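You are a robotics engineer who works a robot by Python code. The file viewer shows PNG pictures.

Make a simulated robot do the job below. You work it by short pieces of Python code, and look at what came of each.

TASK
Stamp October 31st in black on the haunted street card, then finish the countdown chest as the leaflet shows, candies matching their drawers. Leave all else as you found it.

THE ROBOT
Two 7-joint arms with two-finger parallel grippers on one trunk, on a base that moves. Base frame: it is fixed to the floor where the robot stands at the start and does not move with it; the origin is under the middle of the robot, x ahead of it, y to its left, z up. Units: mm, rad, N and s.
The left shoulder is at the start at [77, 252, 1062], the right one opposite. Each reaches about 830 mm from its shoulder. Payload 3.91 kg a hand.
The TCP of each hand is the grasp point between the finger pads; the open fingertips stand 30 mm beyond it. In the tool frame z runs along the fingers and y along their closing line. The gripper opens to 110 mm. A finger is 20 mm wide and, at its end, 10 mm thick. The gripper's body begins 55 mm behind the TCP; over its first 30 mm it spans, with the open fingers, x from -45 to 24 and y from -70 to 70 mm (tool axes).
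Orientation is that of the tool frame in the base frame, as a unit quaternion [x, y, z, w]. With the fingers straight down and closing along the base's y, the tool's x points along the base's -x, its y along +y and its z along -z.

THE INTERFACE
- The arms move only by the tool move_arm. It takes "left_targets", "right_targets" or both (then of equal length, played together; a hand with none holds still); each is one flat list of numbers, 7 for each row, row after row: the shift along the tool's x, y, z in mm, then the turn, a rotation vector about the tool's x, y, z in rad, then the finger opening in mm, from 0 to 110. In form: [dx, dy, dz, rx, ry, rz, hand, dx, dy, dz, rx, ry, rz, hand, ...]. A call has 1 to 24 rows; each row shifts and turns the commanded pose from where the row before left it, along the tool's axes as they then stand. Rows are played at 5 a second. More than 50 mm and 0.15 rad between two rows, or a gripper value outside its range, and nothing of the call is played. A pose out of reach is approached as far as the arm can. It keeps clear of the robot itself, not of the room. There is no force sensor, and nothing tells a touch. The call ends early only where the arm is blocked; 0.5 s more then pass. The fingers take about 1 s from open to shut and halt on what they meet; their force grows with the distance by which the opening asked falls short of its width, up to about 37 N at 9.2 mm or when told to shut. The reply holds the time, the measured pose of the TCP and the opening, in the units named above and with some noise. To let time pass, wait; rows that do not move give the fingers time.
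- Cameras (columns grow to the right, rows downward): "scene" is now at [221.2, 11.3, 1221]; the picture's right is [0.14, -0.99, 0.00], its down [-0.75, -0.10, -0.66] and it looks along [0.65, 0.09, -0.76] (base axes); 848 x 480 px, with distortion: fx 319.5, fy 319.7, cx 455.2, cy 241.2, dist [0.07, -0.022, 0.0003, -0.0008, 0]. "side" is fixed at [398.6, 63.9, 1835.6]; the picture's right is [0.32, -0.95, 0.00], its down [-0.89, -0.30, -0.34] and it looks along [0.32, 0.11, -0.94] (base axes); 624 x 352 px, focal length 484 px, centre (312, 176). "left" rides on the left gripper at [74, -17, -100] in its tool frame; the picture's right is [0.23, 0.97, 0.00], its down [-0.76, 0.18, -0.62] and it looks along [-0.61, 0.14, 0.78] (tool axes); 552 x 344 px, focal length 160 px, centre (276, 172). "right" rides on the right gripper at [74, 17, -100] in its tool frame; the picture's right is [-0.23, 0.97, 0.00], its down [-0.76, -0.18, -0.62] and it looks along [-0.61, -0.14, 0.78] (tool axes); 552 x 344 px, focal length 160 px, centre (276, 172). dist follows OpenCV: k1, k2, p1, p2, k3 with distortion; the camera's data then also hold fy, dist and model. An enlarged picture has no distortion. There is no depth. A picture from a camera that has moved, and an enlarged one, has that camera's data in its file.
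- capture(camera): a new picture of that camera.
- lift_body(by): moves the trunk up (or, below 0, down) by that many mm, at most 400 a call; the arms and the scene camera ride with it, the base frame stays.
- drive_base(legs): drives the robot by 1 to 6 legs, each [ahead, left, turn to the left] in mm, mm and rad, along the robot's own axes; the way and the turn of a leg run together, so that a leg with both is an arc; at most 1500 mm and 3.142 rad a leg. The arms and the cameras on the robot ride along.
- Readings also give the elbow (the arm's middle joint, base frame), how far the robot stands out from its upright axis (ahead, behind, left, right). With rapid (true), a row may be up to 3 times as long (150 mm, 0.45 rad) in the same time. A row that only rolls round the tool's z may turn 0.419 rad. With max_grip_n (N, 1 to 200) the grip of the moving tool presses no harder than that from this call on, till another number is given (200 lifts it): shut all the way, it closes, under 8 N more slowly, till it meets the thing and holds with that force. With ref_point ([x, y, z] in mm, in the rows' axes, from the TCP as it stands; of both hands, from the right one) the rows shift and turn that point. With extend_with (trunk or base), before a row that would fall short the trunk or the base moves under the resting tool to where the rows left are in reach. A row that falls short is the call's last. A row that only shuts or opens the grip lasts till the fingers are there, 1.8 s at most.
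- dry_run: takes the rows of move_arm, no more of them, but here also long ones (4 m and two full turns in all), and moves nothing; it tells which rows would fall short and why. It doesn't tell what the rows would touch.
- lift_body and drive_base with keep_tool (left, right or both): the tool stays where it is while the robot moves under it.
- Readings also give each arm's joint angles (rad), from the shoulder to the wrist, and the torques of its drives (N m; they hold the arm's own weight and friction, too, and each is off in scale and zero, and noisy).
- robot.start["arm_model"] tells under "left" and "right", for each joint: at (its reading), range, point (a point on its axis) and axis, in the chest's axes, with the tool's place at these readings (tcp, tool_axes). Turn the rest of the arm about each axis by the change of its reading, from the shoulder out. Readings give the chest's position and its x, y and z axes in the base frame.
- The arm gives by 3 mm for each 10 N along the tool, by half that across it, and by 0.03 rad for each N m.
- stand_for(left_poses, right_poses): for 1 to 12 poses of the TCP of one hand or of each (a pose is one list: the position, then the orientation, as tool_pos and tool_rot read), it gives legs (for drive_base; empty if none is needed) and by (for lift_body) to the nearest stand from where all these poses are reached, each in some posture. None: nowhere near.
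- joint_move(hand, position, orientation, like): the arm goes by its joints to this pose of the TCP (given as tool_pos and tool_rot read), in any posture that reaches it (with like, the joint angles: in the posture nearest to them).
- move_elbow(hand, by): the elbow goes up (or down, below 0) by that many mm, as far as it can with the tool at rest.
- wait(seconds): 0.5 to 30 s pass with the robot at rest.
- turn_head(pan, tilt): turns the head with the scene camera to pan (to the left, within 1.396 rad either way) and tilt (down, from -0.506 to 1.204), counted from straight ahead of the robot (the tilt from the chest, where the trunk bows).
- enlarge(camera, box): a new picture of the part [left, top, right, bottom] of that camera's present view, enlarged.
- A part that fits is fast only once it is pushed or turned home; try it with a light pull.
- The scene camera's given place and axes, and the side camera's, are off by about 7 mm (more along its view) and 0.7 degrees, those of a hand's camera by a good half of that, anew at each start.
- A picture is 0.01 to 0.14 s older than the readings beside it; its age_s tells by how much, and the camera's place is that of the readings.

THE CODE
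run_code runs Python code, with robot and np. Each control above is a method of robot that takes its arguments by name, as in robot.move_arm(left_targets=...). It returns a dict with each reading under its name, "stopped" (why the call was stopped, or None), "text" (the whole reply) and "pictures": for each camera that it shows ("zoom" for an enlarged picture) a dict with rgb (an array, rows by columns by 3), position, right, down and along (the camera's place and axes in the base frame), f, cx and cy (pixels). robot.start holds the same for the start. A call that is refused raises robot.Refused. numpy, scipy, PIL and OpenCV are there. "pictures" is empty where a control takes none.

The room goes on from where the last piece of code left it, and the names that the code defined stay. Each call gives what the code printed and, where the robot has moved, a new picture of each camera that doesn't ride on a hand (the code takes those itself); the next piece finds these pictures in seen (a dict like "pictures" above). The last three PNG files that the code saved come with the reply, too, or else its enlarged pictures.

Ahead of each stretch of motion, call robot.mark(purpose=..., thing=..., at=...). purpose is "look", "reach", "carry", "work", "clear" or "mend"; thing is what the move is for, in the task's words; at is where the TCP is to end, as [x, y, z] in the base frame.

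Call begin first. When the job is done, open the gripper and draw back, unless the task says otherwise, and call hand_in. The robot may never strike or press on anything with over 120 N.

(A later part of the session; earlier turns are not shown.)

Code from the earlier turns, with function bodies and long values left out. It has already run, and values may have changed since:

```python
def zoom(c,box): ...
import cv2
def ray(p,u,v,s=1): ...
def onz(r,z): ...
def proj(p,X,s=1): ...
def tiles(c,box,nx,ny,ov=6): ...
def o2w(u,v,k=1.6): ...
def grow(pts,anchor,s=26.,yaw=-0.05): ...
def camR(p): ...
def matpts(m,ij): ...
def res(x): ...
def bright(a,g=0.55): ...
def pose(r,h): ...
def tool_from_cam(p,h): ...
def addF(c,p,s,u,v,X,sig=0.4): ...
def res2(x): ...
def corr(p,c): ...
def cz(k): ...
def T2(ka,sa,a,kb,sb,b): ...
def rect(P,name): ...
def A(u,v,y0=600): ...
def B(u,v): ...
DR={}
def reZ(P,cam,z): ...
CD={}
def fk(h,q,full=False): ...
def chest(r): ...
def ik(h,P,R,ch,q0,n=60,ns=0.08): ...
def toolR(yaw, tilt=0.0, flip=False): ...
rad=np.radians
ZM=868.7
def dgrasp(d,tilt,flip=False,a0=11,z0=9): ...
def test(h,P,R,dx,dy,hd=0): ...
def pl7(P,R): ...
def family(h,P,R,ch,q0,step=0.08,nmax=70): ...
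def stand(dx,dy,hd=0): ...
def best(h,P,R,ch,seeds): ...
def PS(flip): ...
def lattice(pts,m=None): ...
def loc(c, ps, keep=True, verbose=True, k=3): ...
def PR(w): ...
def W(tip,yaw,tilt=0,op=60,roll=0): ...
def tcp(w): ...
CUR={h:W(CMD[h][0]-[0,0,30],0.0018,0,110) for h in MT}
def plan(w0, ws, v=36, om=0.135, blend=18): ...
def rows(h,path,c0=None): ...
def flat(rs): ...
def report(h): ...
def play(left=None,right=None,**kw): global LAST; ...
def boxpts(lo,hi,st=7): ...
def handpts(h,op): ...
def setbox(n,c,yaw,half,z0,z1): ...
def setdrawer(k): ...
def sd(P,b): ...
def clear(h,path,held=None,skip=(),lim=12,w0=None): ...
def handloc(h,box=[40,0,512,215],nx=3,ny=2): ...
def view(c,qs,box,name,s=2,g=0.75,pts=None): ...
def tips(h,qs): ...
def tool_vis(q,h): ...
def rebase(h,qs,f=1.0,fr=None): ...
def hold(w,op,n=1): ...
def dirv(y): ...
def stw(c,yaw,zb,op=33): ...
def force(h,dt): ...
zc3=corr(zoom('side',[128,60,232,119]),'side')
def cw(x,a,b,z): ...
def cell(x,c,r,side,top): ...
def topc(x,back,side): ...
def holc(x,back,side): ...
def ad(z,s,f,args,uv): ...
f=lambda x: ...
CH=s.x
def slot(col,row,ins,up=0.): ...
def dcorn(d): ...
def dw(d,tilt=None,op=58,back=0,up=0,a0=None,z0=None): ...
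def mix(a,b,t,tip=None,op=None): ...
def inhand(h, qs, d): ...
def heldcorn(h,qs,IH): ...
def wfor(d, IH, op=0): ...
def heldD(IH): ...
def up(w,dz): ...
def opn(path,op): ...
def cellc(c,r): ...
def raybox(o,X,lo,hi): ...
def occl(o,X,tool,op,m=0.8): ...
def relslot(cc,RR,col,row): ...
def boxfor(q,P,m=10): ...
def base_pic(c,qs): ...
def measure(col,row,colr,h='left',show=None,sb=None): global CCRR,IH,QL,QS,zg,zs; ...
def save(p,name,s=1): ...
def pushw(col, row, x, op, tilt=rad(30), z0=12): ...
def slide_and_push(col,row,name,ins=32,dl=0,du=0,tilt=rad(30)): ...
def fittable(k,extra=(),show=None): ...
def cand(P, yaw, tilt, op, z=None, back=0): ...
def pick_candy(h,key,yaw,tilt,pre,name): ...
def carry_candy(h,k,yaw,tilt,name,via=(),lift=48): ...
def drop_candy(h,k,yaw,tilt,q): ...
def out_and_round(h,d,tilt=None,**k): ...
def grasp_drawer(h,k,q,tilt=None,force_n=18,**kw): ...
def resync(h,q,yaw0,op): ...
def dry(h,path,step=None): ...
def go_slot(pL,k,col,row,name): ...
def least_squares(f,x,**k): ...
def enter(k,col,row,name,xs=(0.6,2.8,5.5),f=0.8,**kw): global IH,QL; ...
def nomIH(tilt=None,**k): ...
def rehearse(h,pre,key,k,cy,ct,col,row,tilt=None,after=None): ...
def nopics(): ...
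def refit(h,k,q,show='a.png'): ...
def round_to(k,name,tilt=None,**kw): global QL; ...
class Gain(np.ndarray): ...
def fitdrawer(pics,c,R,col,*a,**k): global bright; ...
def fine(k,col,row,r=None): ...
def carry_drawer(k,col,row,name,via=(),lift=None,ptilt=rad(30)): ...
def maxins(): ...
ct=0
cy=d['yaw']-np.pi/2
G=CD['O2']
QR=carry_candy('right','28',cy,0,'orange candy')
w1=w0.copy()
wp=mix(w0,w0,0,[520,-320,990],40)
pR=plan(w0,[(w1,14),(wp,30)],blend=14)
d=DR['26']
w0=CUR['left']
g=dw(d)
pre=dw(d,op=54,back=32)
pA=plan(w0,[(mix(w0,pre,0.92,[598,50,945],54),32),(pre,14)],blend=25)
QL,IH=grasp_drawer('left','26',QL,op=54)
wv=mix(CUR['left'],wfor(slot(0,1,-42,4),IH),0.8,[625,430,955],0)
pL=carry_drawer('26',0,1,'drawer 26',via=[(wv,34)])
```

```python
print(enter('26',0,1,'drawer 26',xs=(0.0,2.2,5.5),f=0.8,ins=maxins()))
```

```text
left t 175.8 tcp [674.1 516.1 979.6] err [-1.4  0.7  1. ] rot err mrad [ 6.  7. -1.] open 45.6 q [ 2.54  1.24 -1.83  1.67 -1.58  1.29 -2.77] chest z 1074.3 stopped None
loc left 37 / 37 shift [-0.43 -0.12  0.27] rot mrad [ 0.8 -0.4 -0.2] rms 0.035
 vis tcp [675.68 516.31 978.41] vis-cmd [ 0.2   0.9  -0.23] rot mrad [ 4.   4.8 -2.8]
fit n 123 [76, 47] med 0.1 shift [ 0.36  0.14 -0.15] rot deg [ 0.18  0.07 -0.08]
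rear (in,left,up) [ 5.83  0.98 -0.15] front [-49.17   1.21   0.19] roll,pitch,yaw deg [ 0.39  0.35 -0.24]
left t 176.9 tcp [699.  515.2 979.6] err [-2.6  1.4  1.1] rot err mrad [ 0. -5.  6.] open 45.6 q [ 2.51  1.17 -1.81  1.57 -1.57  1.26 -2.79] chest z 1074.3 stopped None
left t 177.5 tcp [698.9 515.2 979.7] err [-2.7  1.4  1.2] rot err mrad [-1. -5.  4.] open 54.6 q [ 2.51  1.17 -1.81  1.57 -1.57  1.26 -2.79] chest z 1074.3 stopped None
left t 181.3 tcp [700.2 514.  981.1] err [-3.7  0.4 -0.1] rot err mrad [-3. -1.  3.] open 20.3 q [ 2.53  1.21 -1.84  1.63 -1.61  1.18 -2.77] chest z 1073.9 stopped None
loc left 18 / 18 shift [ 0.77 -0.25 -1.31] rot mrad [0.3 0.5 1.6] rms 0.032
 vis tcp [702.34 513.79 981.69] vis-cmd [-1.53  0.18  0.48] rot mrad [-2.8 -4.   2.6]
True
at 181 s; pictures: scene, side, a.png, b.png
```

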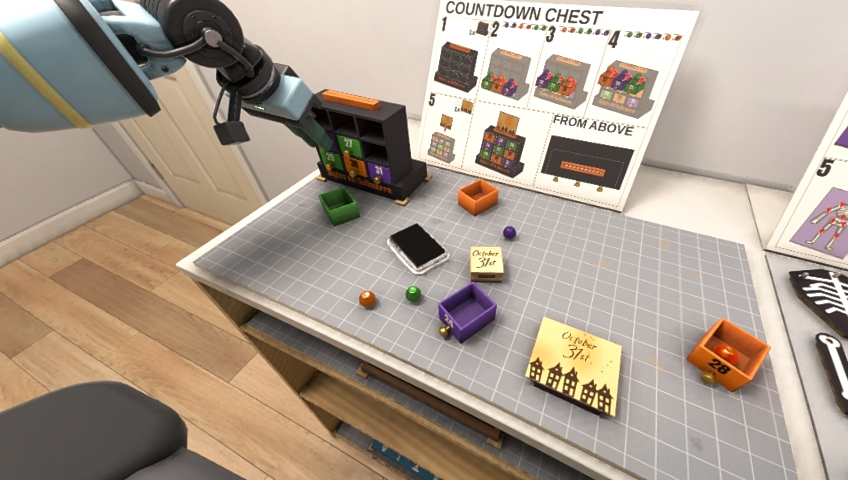

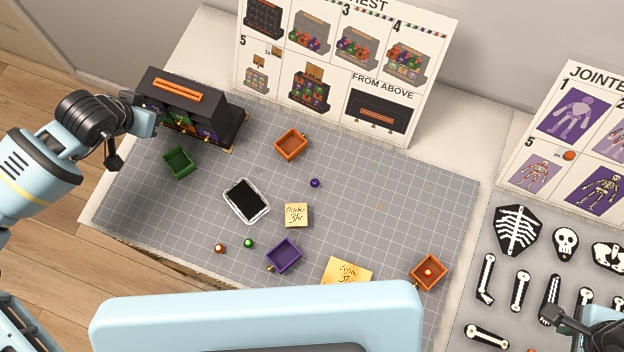

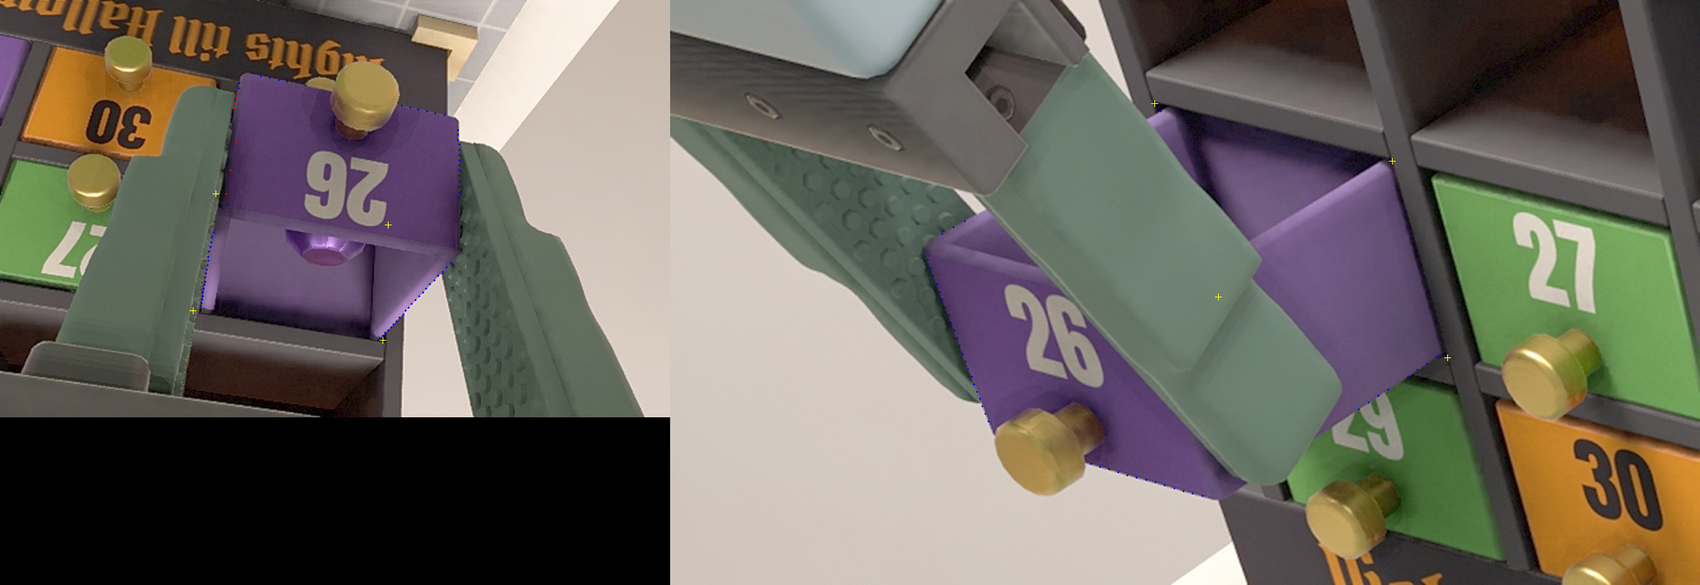

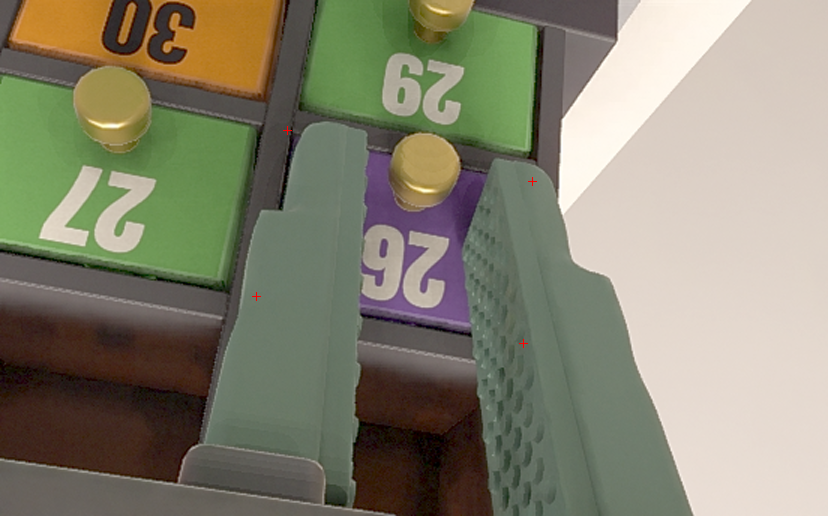

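```python
d=DR['28']; w0=CUR['left']; wa=pushw(0,1,-28,28,z0=22); pre=dw(d,op=58,back=32); g=dw(d)
pA=plan(w0,[(wa,14),(mix(wa,pre,0.15,[650,440,965],40),30),(mix(wa,pre,0.95,[560,-70,940],58),38),(pre,14)],blend=22)
clear('left',pA+[g])
dry('left',pA[1::2]+[pre,g,up(g,47),wfor(slot(2,1,-42,4),nomIH()),wfor(slot(2,1,32,0.5),nomIH()),pushw(2,1,1.6,20)],step=1)
robot.mark(purpose='clear',thing='drawer 26',at=list(tcp(wa)[0])); play(left=pA[:2])
robot.mark(purpose='reach',thing='drawer 28',at=list(tcp(g)[0]))
play(left=pA[2:]); QL=handloc('left'); refit('left','28',QL,'b.png')
zc4=corr(zoom('side',[128,60,232,119]),'side')
im=cv2.resize(bright(zc4['rgb'],0.5),None,fx=2,fy=2,interpolation=cv2.INTER_CUBIC)
for P in [topc(CH,b,s) for b in (0,1) for s in (-1,1)]+[holc(CH,b,s) for b in (0,1) for s in (-1,1)]: cv2.drawMarker(im,tuple(proj(zc4,P,2).round().astype(int)),(255,0,0),cv2.MARKER_CROSS,9,1)
save(im,'a.png')
def chestshift():
    z=corr(zoom('side',[128,60,232,119]),'side'); out=[]
    A_=cv2.cvtColor(zc3['rgb'],cv2.COLOR_RGB2GRAY).astype(np.float32);B_=cv2.cvtColor(z['rgb'],cv2.COLOR_RGB2GRAY).astype(np.float32)
    for u,v in [(160,125),(440,225),(130,35),(572,192)]:
        r=cv2.matchTemplate(B_[v-26:v+26,u-26:u+26],A_[v-18:v+18,u-18:u+18],cv2.TM_CCOEFF_NORMED); r=cv2.resize(r,None,fx=10,fy=10,interpolation=cv2.INTER_CUBIC)
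        i,j=np.unravel_index(r.argmax(),r.shape); du,dv=(j+.5)/10-.5-8,(i+.5)/10-.5-8
        out.append(np.r_[(onz(ray(z,u+du,v+dv),1025)-onz(ray(z,u,v),1025))[:2],r.max()])
    print(np.array(out)); return np.array(out)
chestshift()
```

```text
rows 22 near: {('fing', 'chest'): (3.2, 0), ('fing', '26k'): (4.6, 0), ('fing', '28'): (6.4, 21), ('fing', 'mat'): (4.3, 21)}
every row is in reach
left t 182.0 tcp [672.4 512.6 990.2] err [-2.9  0.9 -0. ] rot err mrad [-1. -3.  7.] open 28.5 q [ 2.56  1.28 -1.81  1.74 -1.63  1.23 -2.73] chest z 1073.9 stopped None
left t 186.2 tcp [556.1 -81.5 935.1] err [1.3 0.1 1.7] rot err mrad [ 3. -1.  4.] open 57.6 q [ 2.44 -0.07 -1.73  1.68 -1.7   1.23 -1.83] chest z 1074.8 stopped None
loc left 103 / 109 shift [-1.45  0.22 -1.32] rot mrad [-1.1  0.9 -0.9] rms 0.088
 vis tcp [557.04 -82.75 933.49] vis-cmd [ 2.2  -1.14  0.1 ] rot mrad [ 2.3 -2.4  4.2]
fit n 122 [122] med 0.05 shift [-0.1   0.04  0.07] rot deg [ 0.03 -0.02 -0.02]
28 [ 592.16 -102.15] -28.902315570576125
[[ 0.1  -0.01  1.  ]
 [ 0.06 -0.03  1.  ]
 [ 0.03 -0.04  1.  ]
 [ 0.03 -0.04  1.  ]]
at 186 s; pictures: scene, side, b.png, a.png
```

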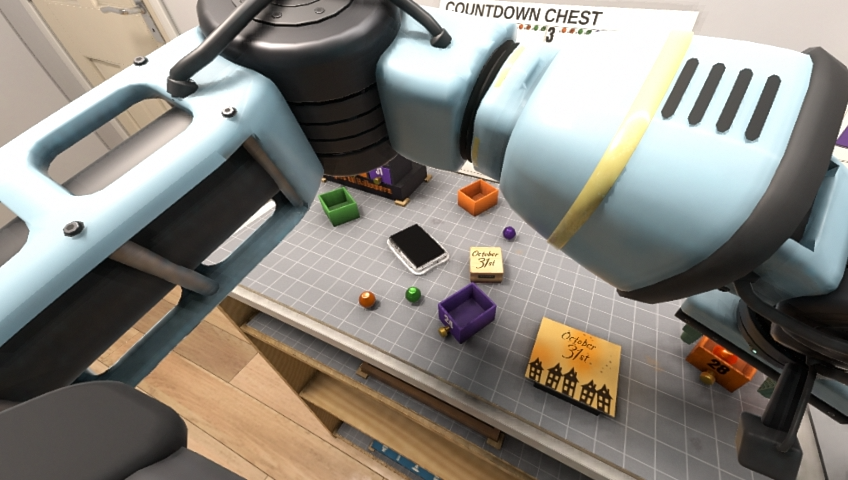

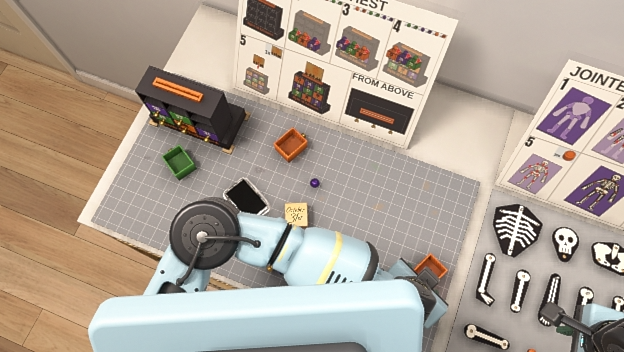

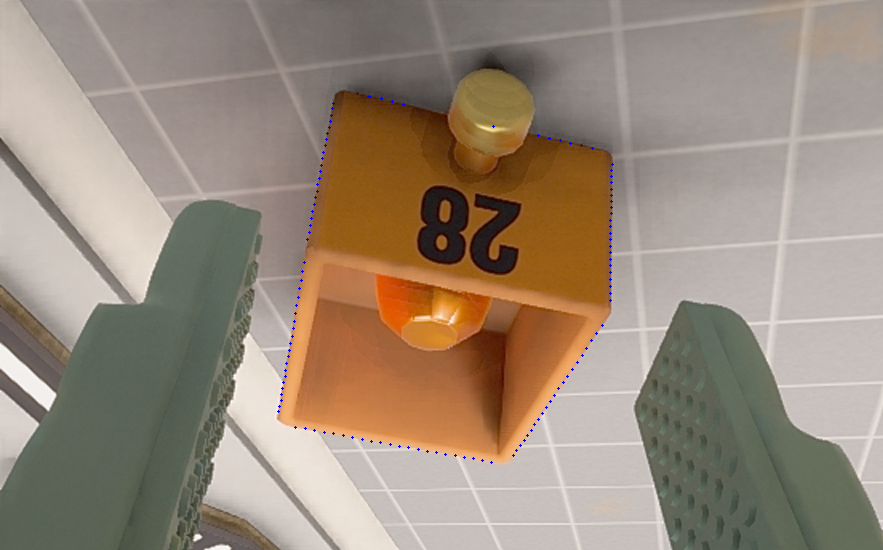

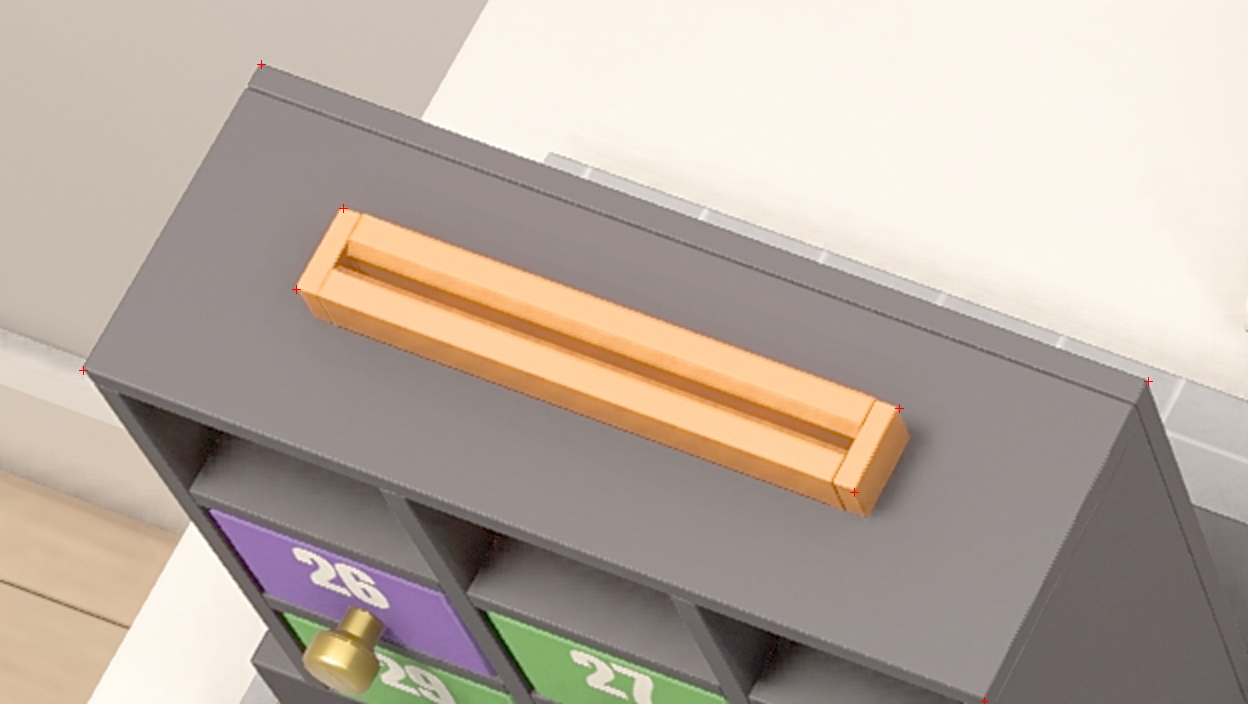

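```python
QL,IH=grasp_drawer('left','28',QL)
wv=mix(CUR['left'],wfor(slot(2,1,-42,4),IH),0.85,[628,330,955],0)
pL=carry_drawer('28',2,1,'drawer 28',via=[(wv,34)])
go_slot(pL,'28',2,1,'drawer 28')
```

```text
left t 188.1 tcp [565.2 -88.6 905.8] err [-1.4 -0.5  1.4] rot err mrad [2. 5. 6.] open 45.6 q [ 2.39 -0.09 -1.77  1.64 -1.75  1.19 -1.84] chest z 1074.8 stopped None
loc left 101 / 101 shift [-0.77  0.01  0.67] rot mrad [ 1.   0.1 -1.2] rms 0.072
 vis tcp [566.05 -88.46 904.85] vis-cmd [-0.57 -0.41  0.47] rot mrad [-0.6  1.8  4.5]
rows 21 near: {('fing', 'mat'): (10.2, 0), ('held', 'mat'): (5.5, 0), ('held', 'chest'): (8.1, 20)}
every row is in reach
left t 192.8 tcp [653.3 414.3 979.5] err [-1.8  2.4 -0.4] rot err mrad [-1.  6.  0.] open 45.5 q [ 2.61  1.14 -1.87  1.9  -1.62  1.3  -2.43] chest z 1069.8 stopped None
loc left 94 / 94 shift [-0.41  0.06 -0.93] rot mrad [ 0.3  0.  -0.7] rms 0.048
 vis tcp [655.61 412.93 979.12] vis-cmd [ 0.53  1.07 -0.81] rot mrad [0.4 3.2 1.4]
fit n 186 [112, 74] med 0.09 shift [ 0.33 -0.11  0.24] rot deg [ 0.08 -0.5  -0.7 ]
rear (in,left,up) [-6.83  0.74  0.04] front [-61.82   1.34  -0.26] roll,pitch,yaw deg [ 0.09 -0.31 -0.62]
left t 193.8 tcp [657.5 411.8 981.1] err [-3.1  0.5  1.2] rot err mrad [ 4. -5. -3.] open 45.5 q [ 2.6   1.12 -1.87  1.89 -1.62  1.3  -2.42] chest z 1069.9 stopped None
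loc left 91 / 91 shift [ 0.03 -0.96 -0.66] rot mrad [ 1.1  0.2 -0.3] rms 0.047
 vis tcp [660.33 410.82 980.15] vis-cmd [-0.31 -0.49  0.21] rot mrad [ 1.2 -5.1 -2.6]
fit n 192 [112, 80] med 0.14 shift [ 0.01  0.03 -0.08] rot deg [ 0.11 -0.02  0.05]
rear (in,left,up) [-1.99 -0.55  0.98] front [-56.99  -0.46   0.68] roll,pitch,yaw deg [ 0.2  -0.31 -0.1 ]
at 194 s; pictures: scene, side, a.png
```

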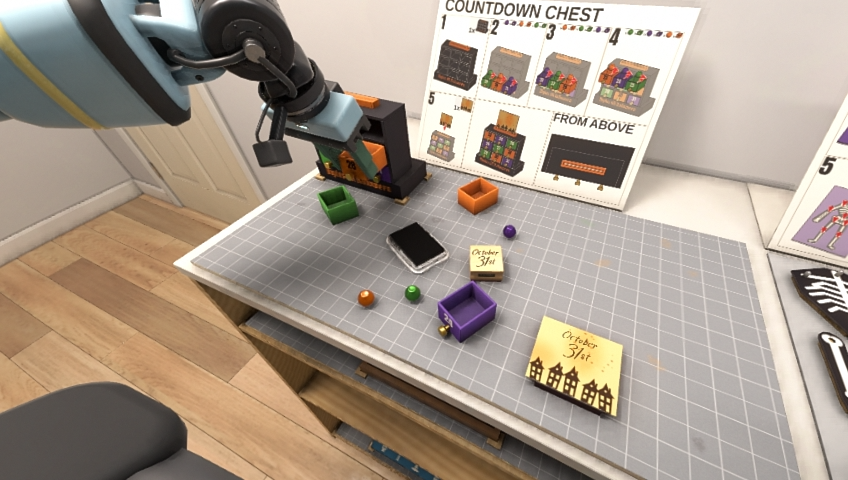

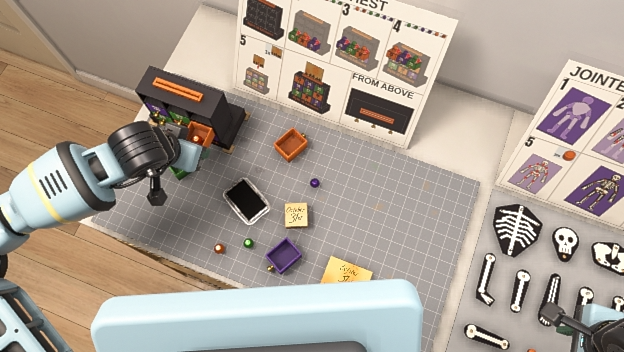

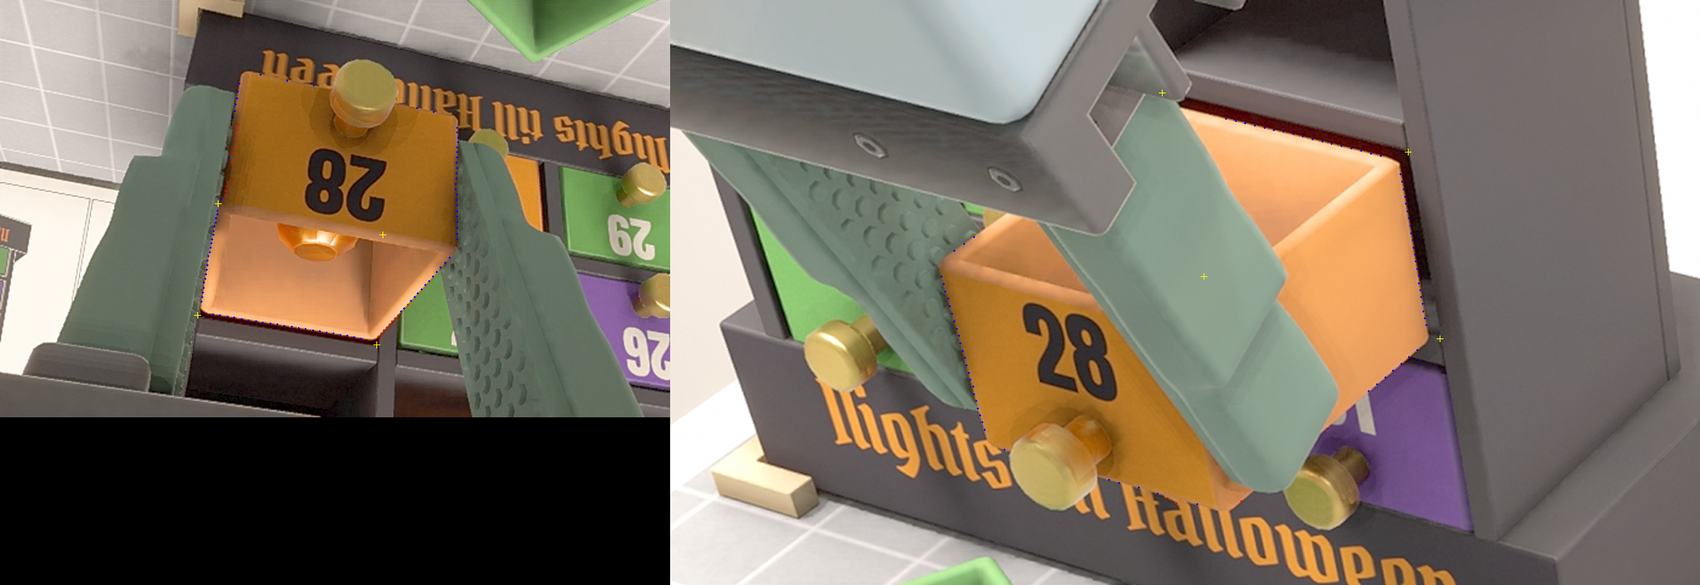

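```python
if fine('28',2,1): print(enter('28',2,1,'drawer 28',f=0.6,ins=maxins()))
```

```text
rear (in,left,up) [-1.99 -0.55  0.98] front [-56.99  -0.46   0.68] roll,pitch,yaw deg [ 0.2  -0.31 -0.1 ]
left t 194.2 tcp [658.7 412.4 979.7] err [-2.8  1.1 -0.3] rot err mrad [ 4. -6. -3.] open 45.5 q [ 2.6   1.12 -1.87  1.89 -1.62  1.3  -2.43] chest z 1069.9 stopped None
loc left 89 / 90 shift [-1.01 -0.14  0.29] rot mrad [0.6 0.2 0.3] rms 0.045
 vis tcp [661.07 411.34 979.86] vis-cmd [-0.48  0.02 -0.17] rot mrad [ 2.8 -5.3 -1.6]
fit n 196 [116, 80] med 0.1 shift [ 0.07  0.18 -0.05] rot deg [ 0.14 -0.13  0.24]
rear (in,left,up) [-1.22  0.3   0.68] front [-56.22   0.16   0.28] roll,pitch,yaw deg [ 0.32 -0.42  0.15]
left t 195.1 tcp [666.3 411.5 979.6] err [-1.7  0.5 -0.5] rot err mrad [-6. -2.  5.] open 45.5 q [ 2.59  1.11 -1.86  1.85 -1.61  1.29 -2.44] chest z 1069.9 stopped None
loc left 91 / 91 shift [-0.06  0.12 -0.14] rot mrad [ 0.5  0.3 -0.5] rms 0.051
 vis tcp [667.84 411.61 979.69] vis-cmd [-0.21  0.64 -0.46] rot mrad [-6.7 -3.1  2.9]
fit n 166 [110, 56] med 0.14 shift [-0.17  0.02 -0.4 ] rot deg [-0.07  1.03  0.16]
rear (in,left,up) [ 5.21  0.64 -0.61] front [-49.78   0.34   0.19] roll,pitch,yaw deg [-0.45  0.83  0.32]
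left t 196.4 tcp [693.3 409.2 980.2] err [-2.  -0.1  0.2] rot err mrad [ 1. -2.  2.] open 45.5 q [ 2.56  1.04 -1.85  1.74 -1.6   1.28 -2.48] chest z 1069.9 stopped None
left t 197.0 tcp [693.9 410.4 978.9] err [-1.4  1.1 -1.1] rot err mrad [1. 8. 2.] open 55.3 q [ 2.55  1.03 -1.85  1.74 -1.6   1.28 -2.48] chest z 1069.9 stopped None
left t 200.9 tcp [695.8 410.  981.6] err [-1.6  0.8  0.4] rot err mrad [-4.  6.  1.] open 20.5 q [ 2.56  1.08 -1.86  1.81 -1.68  1.2  -2.44] chest z 1070.7 stopped None
loc left 67 / 67 shift [-0.13  1.43 -0.8 ] rot mrad [ 0.1  0.4 -1.2] rms 0.037
 vis tcp [696.19 409.03 980.49] vis-cmd [-1.23 -0.21 -0.72] rot mrad [-4.6  5.3  1.2]
True
at 201 s; pictures: scene, side, a.png, b.png
```

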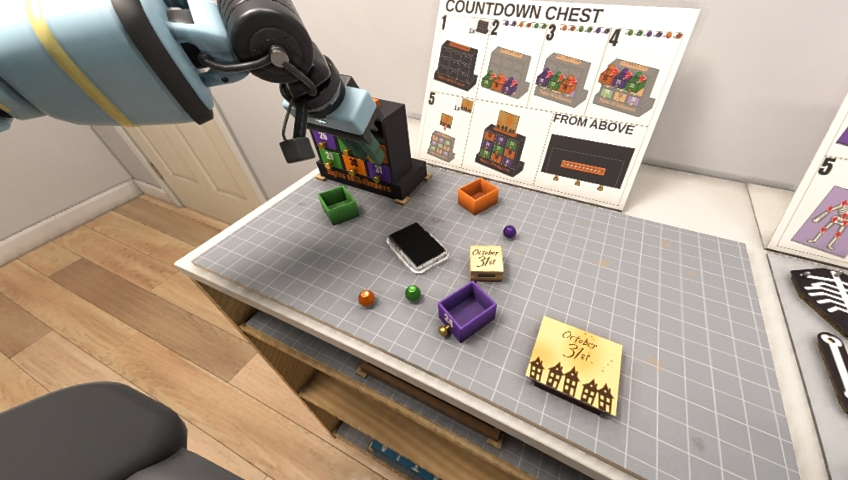

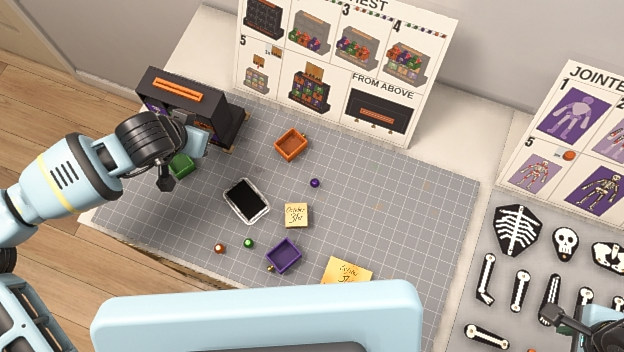

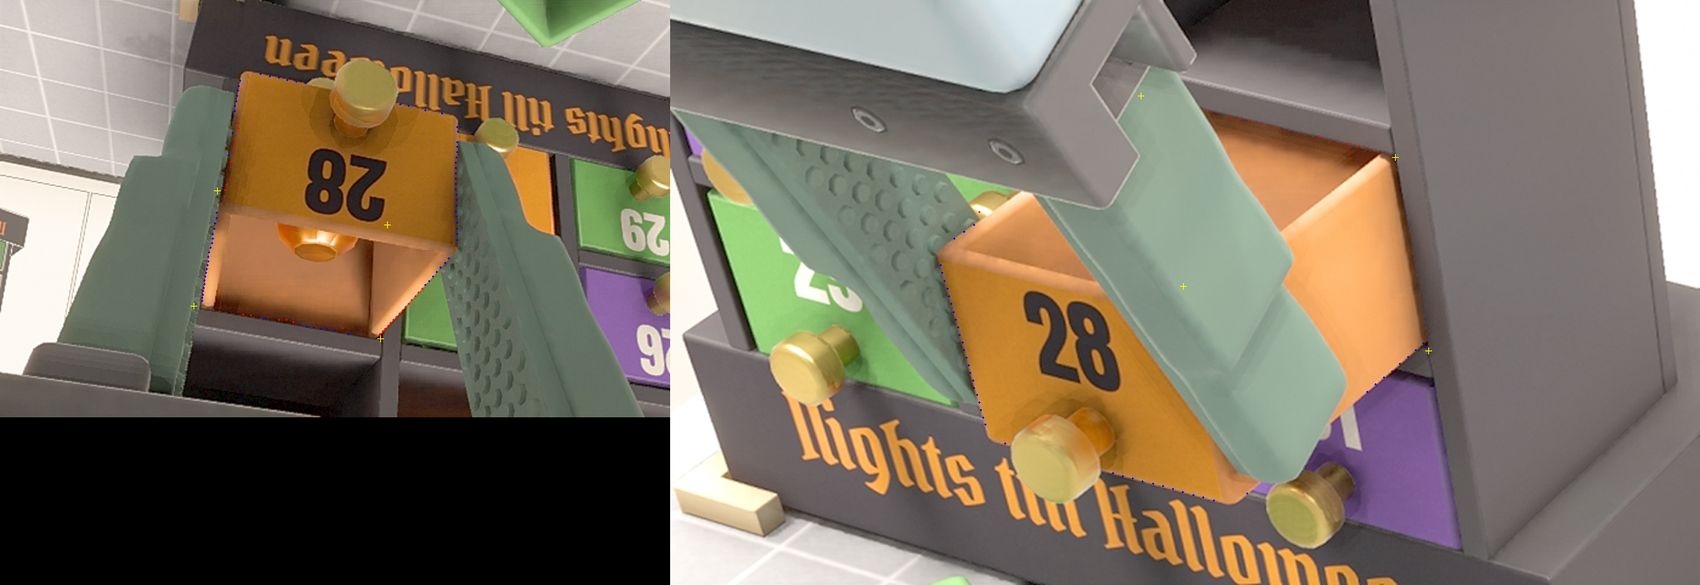

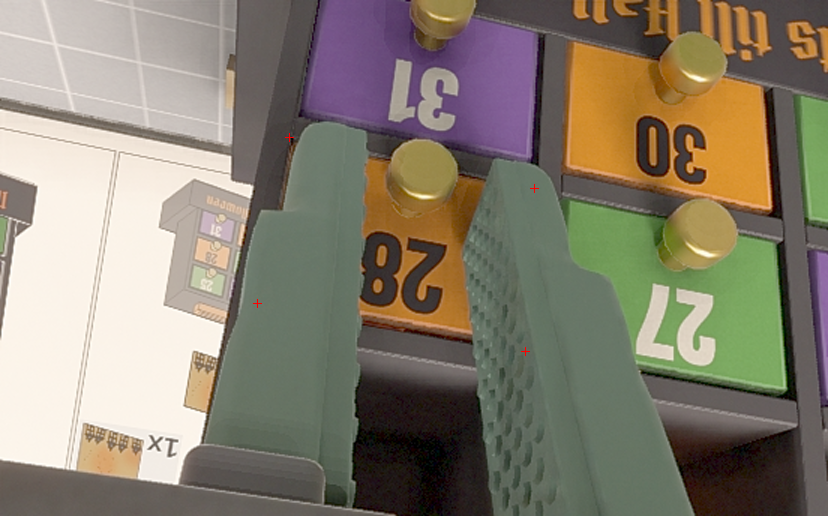

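```python
d25=DR['25']; d2=dict(c=d25['c'].copy(),yaw=d25['yaw']+np.pi); t2=rad(20); kw2=dict(a0=24,z0=9)
w0=CUR['left']; wa=pushw(2,1,-34,34,z0=14); pre=dw(d2,t2,58,back=34,**kw2); g=dw(d2,t2,**kw2)
pA=plan(w0,[(wa,14),(mix(wa,pre,0.8,[640,425,935],58),20),(pre,12)],blend=12)
clear('left',pA+[g],lim=25)
IHn=nomIH(t2,**kw2)
best_=None
for c in [(560,385),(570,400),(555,400),(575,420)]:
    dS=dict(c=np.array(c,float),yaw=rad(176.5),z=ZM); wS=wfor(dS,IHn); print(c)
    pB=plan(g,[(up(g,22),14),(up(wS,22),20),(wS,8)],blend=10)
    clear('left',opn(pB,54),heldD(IHn),skip=['25','25k'],w0=g,lim=25)
nopics()
```

```text
rows 12 near: {('fing', 'chest'): (3.4, 0), ('fing', '28k'): (4.9, 0), ('fing', '27k'): (23.2, 1), ('fing', '25'): (6.4, 11), ('body', 'chest'): (18.2, 11), ('fing', '31k'): (20.6, 11), ('fing', 'mat'): (5.6, 11), ('body', '28k'): (13.9, 11)}
(560, 385)
rows 19 near: {('fing', '31k'): (21.3, 0), ('fing', '28k'): (24.1, 0), ('fing', 'mat'): (5.6, 18), ('body', 'chest'): (18.2, 0), ('body', '28k'): (17.2, 0), ('held', 'OBk'): (20.5, 0), ('held', 'mat'): (-0.0, 18), ('cam', 'chest'): (-8.3, 15), ('cam', '28k'): (3.6, 18), ('cam', 'holder'): (14.3, 15)}
(570, 400)
rows 19 near: {('fing', '31k'): (21.3, 0), ('fing', '28k'): (24.1, 0), ('fing', 'mat'): (5.6, 18), ('body', 'chest'): (18.2, 0), ('body', '28k'): (17.1, 0), ('held', 'OBk'): (20.5, 0), ('held', 'mat'): (-0.0, 18), ('cam', 'chest'): (-14.9, 14), ('cam', 'holder'): (1.2, 15), ('cam', '28k'): (-1.2, 18), ('cam', '27k'): (22.3, 18)}
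(555, 400)
rows 19 near: {('fing', '31k'): (21.3, 0), ('fing', '28k'): (24.1, 0), ('fing', 'mat'): (5.6, 18), ('body', 'chest'): (18.2, 0), ('body', '28k'): (17.1, 0), ('held', 'OBk'): (20.5, 0), ('held', 'mat'): (-0.0, 18), ('cam', 'chest'): (-7.5, 14), ('cam', '28k'): (7.9, 18), ('cam', 'holder'): (13.8, 15), ('cam', '27k'): (24.5, 18)}
(575, 420)
rows 19 near: {('fing', '31k'): (21.3, 0), ('fing', '28k'): (24.1, 0), ('fing', 'mat'): (5.6, 18), ('body', 'chest'): (18.2, 0), ('body', '28k'): (17.1, 0), ('held', 'OBk'): (20.5, 0), ('held', 'mat'): (-0.0, 18), ('cam', 'chest'): (-18.9, 14), ('cam', 'holder'): (0.1, 14), ('cam', '28k'): (-2.3, 18), ('cam', '27k'): (2.0, 18)}
at 201 s; pictures: x.png
```

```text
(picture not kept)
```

```python
dS=dict(c=np.array([535.,398.]),yaw=rad(164),z=ZM); wS=wfor(dS,IHn)
def turnpath(g,wS): return plan(g,[(up(g,22),14),(mix(up(g,22),up(wS,22),0.45,up(0.3*g+0.7*wS,22)[:3]),22),(up(wS,22),20),(up(wS,7),12),(up(wS,0.2),4)],blend=10)
pB=turnpath(g,wS); clear('left',opn(pB,54),heldD(IHn),skip=['25','25k'],w0=g,lim=30)
dN=dict(c=dS['c'],yaw=dS['yaw']-np.pi); cy=dN['yaw']+np.pi/2; G=CD['G3']; IN=np.r_[dN['c'],ZM+18.5]; t3=rad(20)
seq=[wa,pre,g]+pB[3::5]+[wS,up(wS,45),cand(G,cy,0,34,back=25),cand(G,cy,0,34),cand(IN,cy,0,0,back=42),cand(IN,cy,0,0),dw(dN,t3,back=24),dw(dN,t3),up(dw(dN,t3),50),wfor(slot(2,2,-42,4),nomIH(t3)),wfor(slot(2,2,32,0.5),nomIH(t3)),pushw(2,2,1.6,20,t3)]
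dry('left',seq,step=1); clear('left',[cand(G,cy,0,34)],skip=['G3'],w0=cand(G,cy,0,34,back=25),lim=25); nopics()
```

```text
rows 18 near: {('fing', '31k'): (21.3, 0), ('fing', '28k'): (24.1, 0), ('fing', 'mat'): (5.8, 17), ('body', 'chest'): (18.2, 0), ('body', '28k'): (17.1, 0), ('held', 'OBk'): (20.5, 0), ('held', 'mat'): (0.2, 17), ('fing', 'OBk'): (28.8, 0), ('cam', 'chest'): (19.8, 14), ('cam', '28k'): (22.5, 17)}
every row is in reach
rows 1 near: {('fing', 'pad'): (9.9, 0), ('fing', 'mat'): (4.6, 0)}
at 201 s; pictures: scene, side, x.png
```

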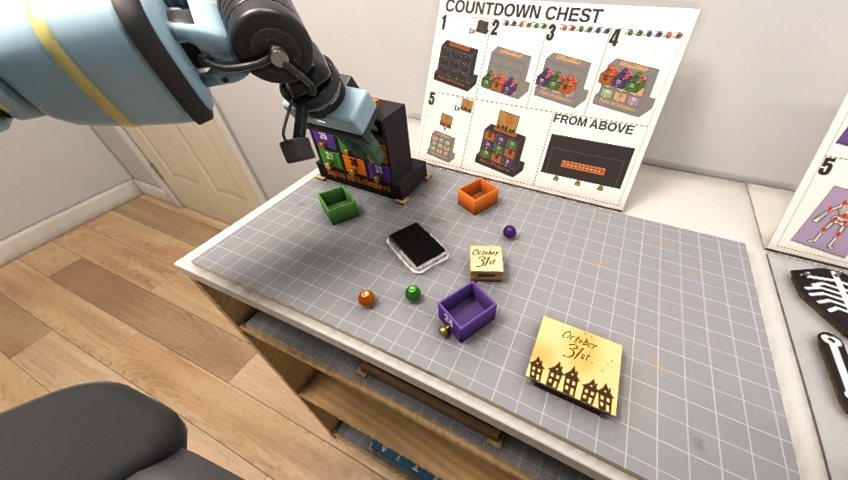

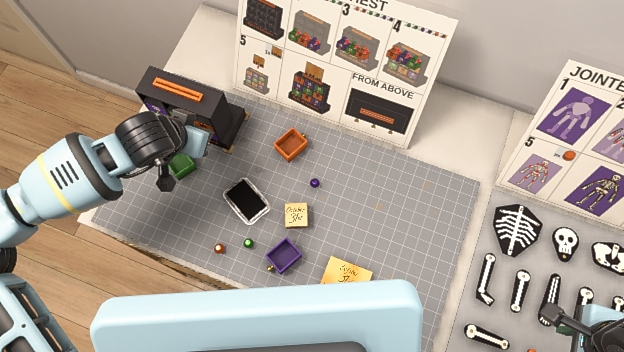

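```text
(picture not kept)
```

```python
robot.mark(purpose='clear',thing='drawer 28',at=list(tcp(wa)[0])); play(left=pA[:2])
robot.mark(purpose='reach',thing='drawer 25',at=list(tcp(g)[0])); play(left=pA[2:])
QL=handloc('left'); refit('left','25',QL,'b.png')
DR['25']['yaw']+=np.pi      # taken from the back
QL,IH=grasp_drawer('left','25',QL,t2,**kw2)
wS=wfor(dS,IH); pB=turnpath(CUR['left'],wS); clear('left',opn(pB,46),heldD(IH),w0=opn([CUR['left']],46)[0],lim=25); dry('left',pB)
robot.mark(purpose='carry',thing='drawer 25',at=list(tcp(wS)[0]))
play(left=pB[:-3]); QL=handloc('left'); rebase('left',QL,0.8,0.6)
play(left=pB[-3:]+hold(pB[-1],57))
DR['25']=dict(c=dS['c'].copy(),yaw=dS['yaw']-np.pi); setdrawer('25')
QL=handloc('left'); refit('left','25',QL,'a.png')
```

```text
left t 201.8 tcp [669.3 411.4 982.2] err [-1.4  0.5 -0.4] rot err mrad [-2.  3. -3.] open 30.2 q [ 2.58  1.14 -1.85  1.9  -1.7   1.23 -2.41] chest z 1070.7 stopped None
left t 204.1 tcp [638.1 434.1 940.3] err [-1.6  1.1  2.5] rot err mrad [3. 5. 3.] open 57.5 q [ 2.52  1.01 -1.91  1.85 -1.71  1.58 -1.36] chest z 1074.5 stopped None
loc left 58 / 58 shift [ 0.72 -1.    0.91] rot mrad [-0.1  0.1 -0.9] rms 0.035
 vis tcp [640.06 432.35 938.97] vis-cmd [ 0.33 -0.61  1.13] rot mrad [3.3 3.3 1.3]
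fit n 109 [109] med 0.1 shift [-0.3   0.04  0.05] rot deg [ 0.04  0.   -0.27]
25 [654.19 454.19] -124.44827442455299
left t 206.0 tcp [644.8 443.2 906.1] err [-1.6  0.4  0.2] rot err mrad [-0.  6. -1.] open 45.7 q [ 2.46  1.02 -1.93  1.83 -1.77  1.52 -1.37] chest z 1074.5 stopped None
loc left 51 / 51 shift [ 1.54 -1.76 -0.28] rot mrad [-1.6 -1.1  0.6] rms 0.033
 vis tcp [646.7  442.45 905.48] vis-cmd [ 0.29 -0.39 -0.41] rot mrad [ 3.3  3.3 -1.5]
rows 18 near: {('fing', 'mat'): (5.4, 17), ('body', 'chest'): (18.2, 0), ('body', '28k'): (17.1, 0), ('held', 'OBk'): (20.1, 0), ('held', 'mat'): (0.2, 17), ('cam', 'chest'): (19.6, 14), ('cam', '28k'): (22.3, 17)}
every row is in reach
left t 209.5 tcp [548.8 396.1 926.9] err [-1.8  1.5  0.3] rot err mrad [-1. -1.  0.] open 45.4 q [ 2.5   0.98 -1.93  1.83 -1.23  1.79  0.46] chest z 1073.9 stopped None
loc left 63 / 63 shift [ 2.94 -0.18 -0.15] rot mrad [-0.2  1.3  0.2] rms 0.045
 vis tcp [550.41 395.43 926.19] vis-cmd [-0.16  0.84 -0.38] rot mrad [-1.1  2.8  0.8]
left t 210.6 tcp [545.9 395.4 907.1] err [-2.5  1.2  1.4] rot err mrad [-1.  1. -2.] open 57.3 q [ 2.5   0.99 -1.97  1.84 -1.23  1.73  0.52] chest z 1072.6 stopped None
loc left 51 / 51 shift [ 2.47  0.69 -0.68] rot mrad [-1.  -0.9  0.7] rms 0.043
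 vis tcp [548.67 394.91 905.84] vis-cmd [0.29 0.75 0.16] rot mrad [-0.7  3.2 -2.2]
fit n 108 [108] med 0.05 shift [-0.    1.    0.08] rot deg [-0.01  0.03  0.04]
25 [535.27 398.96] -15.962145296883337
at 211 s; pictures: scene, side, b.png, a.png
```

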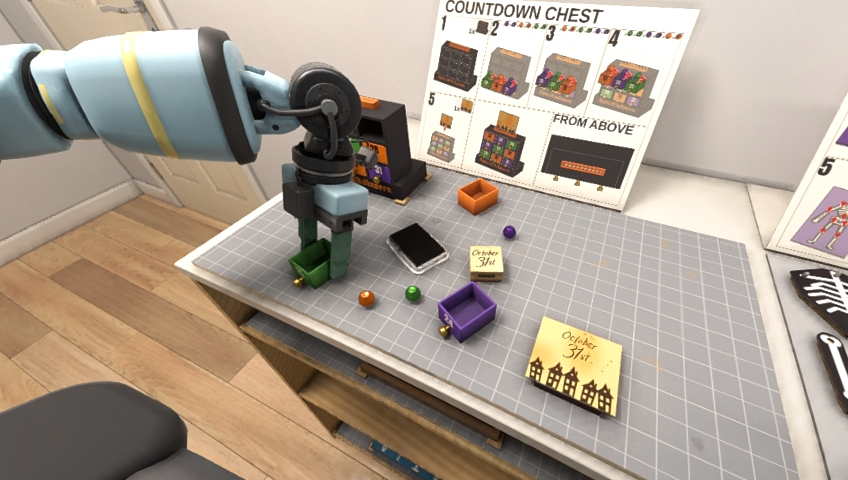

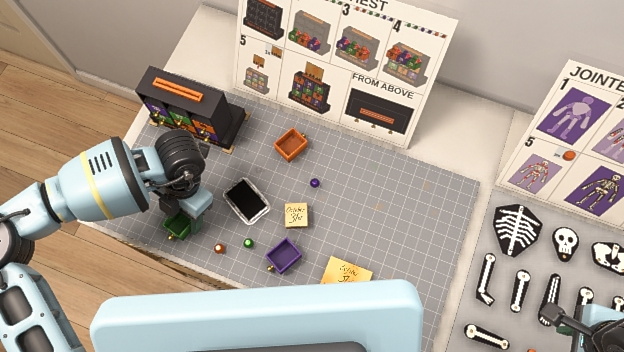

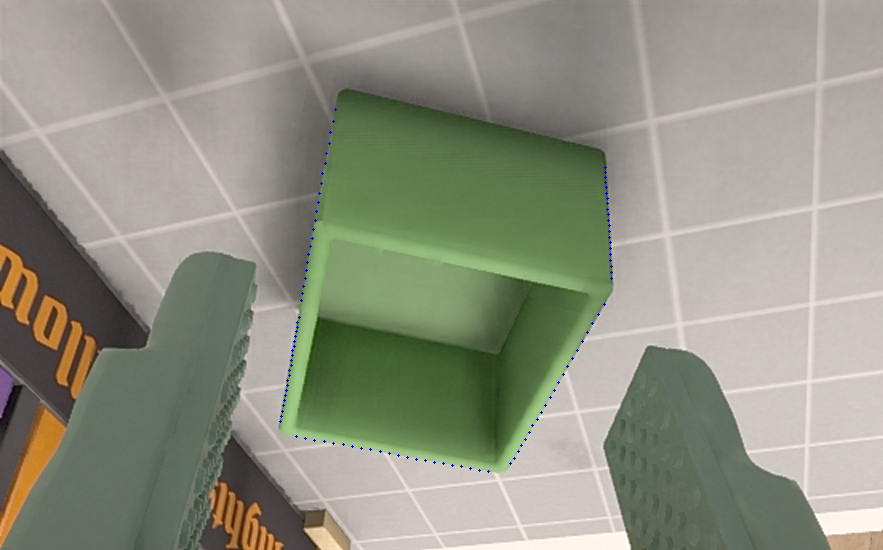

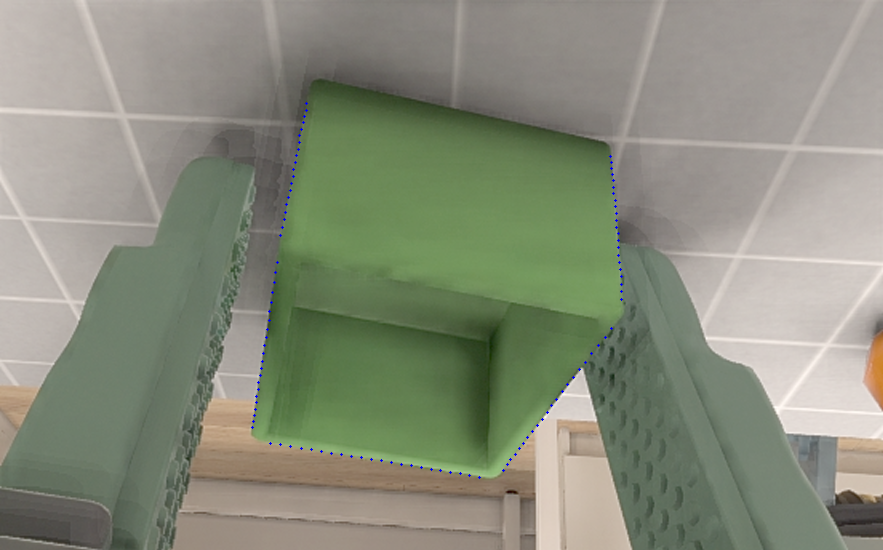

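```python
d=DR['25']; cy=d['yaw']+np.pi/2; G=CD['G3']; w0=CUR['left']; w1=up(w0,38); pre=cand(G,cy,0,33,back=25)
pA=plan(w0,[(w1,16),(mix(w1,pre,0.92,[538,264,925],33),28),(pre,14)],blend=12)
clear('left',pA+[cand(G,cy,0,32)],skip=['G3']); dry('left',pA)
robot.mark(purpose='clear',thing='drawer 25',at=list(tcp(w1)[0])); play(left=pA[:2])
pick_candy('left','G3',cy,0,pA[2:],'green candy')
QL=carry_candy('left','25',cy,0,'green candy')
```

```text
rows 16 near: {('fing', '25'): (4.3, 1), ('fing', 'mat'): (4.6, 15), ('fing', 'pad'): (10.1, 15)}
every row is in reach
left t 211.5 tcp [547.2 393.6 938. ] err [-1.1  0.3  0.8] rot err mrad [-2.  2. -1.] open 57.3 q [ 2.54  0.98 -1.94  1.83 -1.19  1.8   0.52] chest z 1072.6 stopped None
left t 214.6 tcp [535.8 254.3 929.3] err [-2.4  0.4  1. ] rot err mrad [-1.  2.  2.] open 33.6 q [ 2.42  0.83 -1.72  2.12 -1.37  1.52 -0.58] chest z 1073.2 stopped None
loc left 42 / 42 shift [ 0.55 -1.35  0.55] rot mrad [-1.4  0.8 -1.3] rms 0.036
 vis tcp [536.64 253.04 928.38] vis-cmd [-1.56 -0.89  0.08] rot mrad [0.5 1.4 2.2]
left t 216.8 tcp [538.1 254.  904.2] err [-0.1  0.1  0.9] rot err mrad [-2.  3.  0.] open 20.4 q [ 2.4   0.83 -1.78  2.12 -1.42  1.47 -0.58] chest z 1069.6 stopped None
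rows 8 near: {('fing', 'mat'): (10.8, 0), ('held', 'mat'): (6.8, 0), ('held', '25'): (4.0, 7), ('fing', '25'): (8.0, 7)}
left t 218.9 tcp [536.3 398.9 939.8] err [ 1.  -0.1  1.1] rot err mrad [-2.  3. -2.] open 20.4 q [ 2.43  1.22 -1.71  2.09 -1.41  1.64 -0.98] chest z 1075.4 stopped None
loc left 60 / 60 shift [ 1.64 -1.32 -0.9 ] rot mrad [-0.6  1.8  0.1] rms 0.043
 vis tcp [537.14 399.19 938.38] vis-cmd [ 1.87  0.23 -0.32] rot mrad [-0.2  2.4 -0.3]
at 219 s; pictures: scene, side, a.png
```

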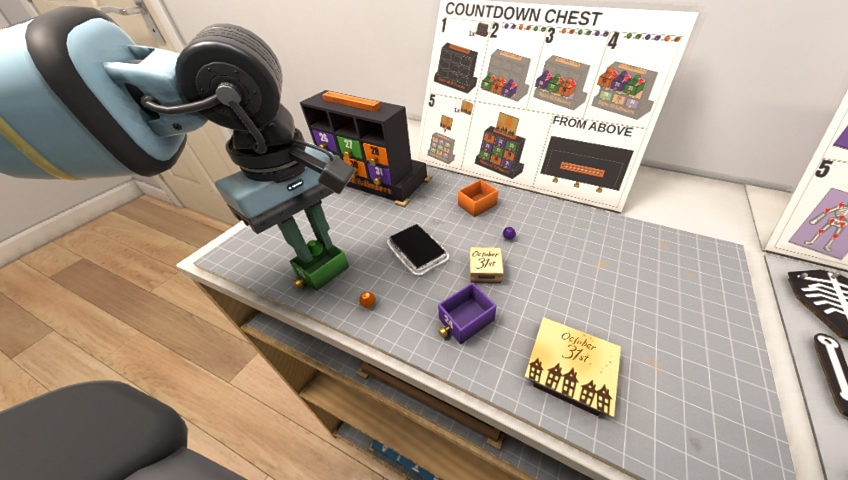

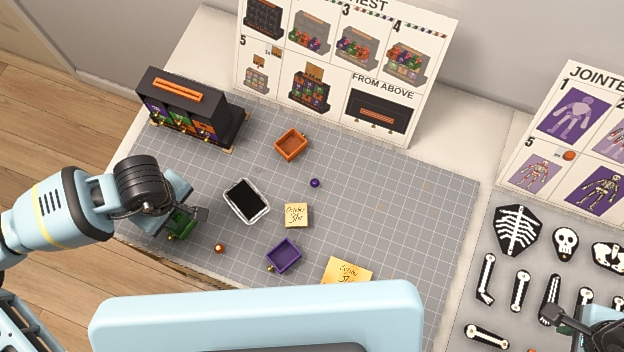

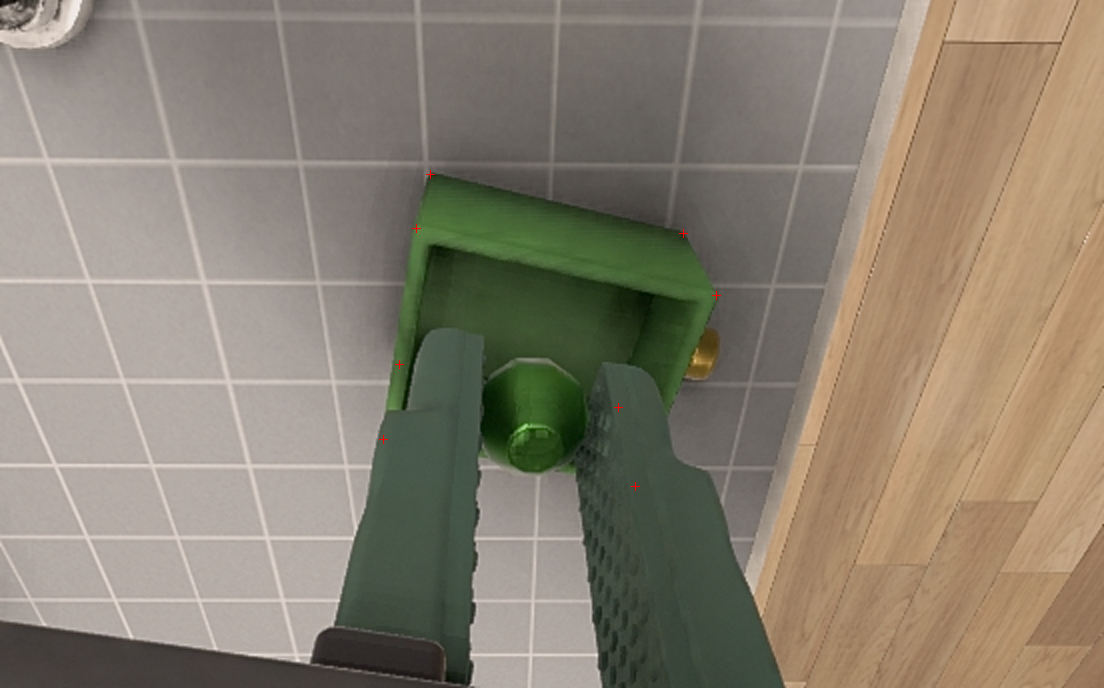

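```python
drop_candy('left','25',cy,0,QL)
round_to('25','drawer 25',t3)
```

```text
left t 220.2 tcp [531.8 400.  914. ] err [-3.5  1.   2.8] rot err mrad [-2.  3.  0.] open 23.5 q [ 2.37  1.23 -1.73  2.11 -1.46  1.59 -0.97] chest z 1075.4 stopped None
rows 12 near: {('fing', '25'): (6.0, 0)}
every row is in reach
left t 223.4 tcp [500.  408.1 929.8] err [-1.7 -0.5  1.9] rot err mrad [ 1. -0. -4.] open 58.6 q [ 2.45  1.53 -1.7   2.41 -1.63  1.4  -2.53] chest z 1070.3 stopped None
loc left 127 / 131 shift [-0.29  0.02 -0.99] rot mrad [-0.3 -0.8  0.4] rms 0.064
 vis tcp [500.32 409.04 929.12] vis-cmd [-1.33  0.46  1.17] rot mrad [ 2.5 -4.3 -2.9]
fit n 110 [110] med 0.05 shift [-1.31 -0.07  0.06] rot deg [ 0.01 -0.02 -0.18]
25 [534.   399.25] -16.144560005957437
at 223 s; pictures: scene, side, a.png
```

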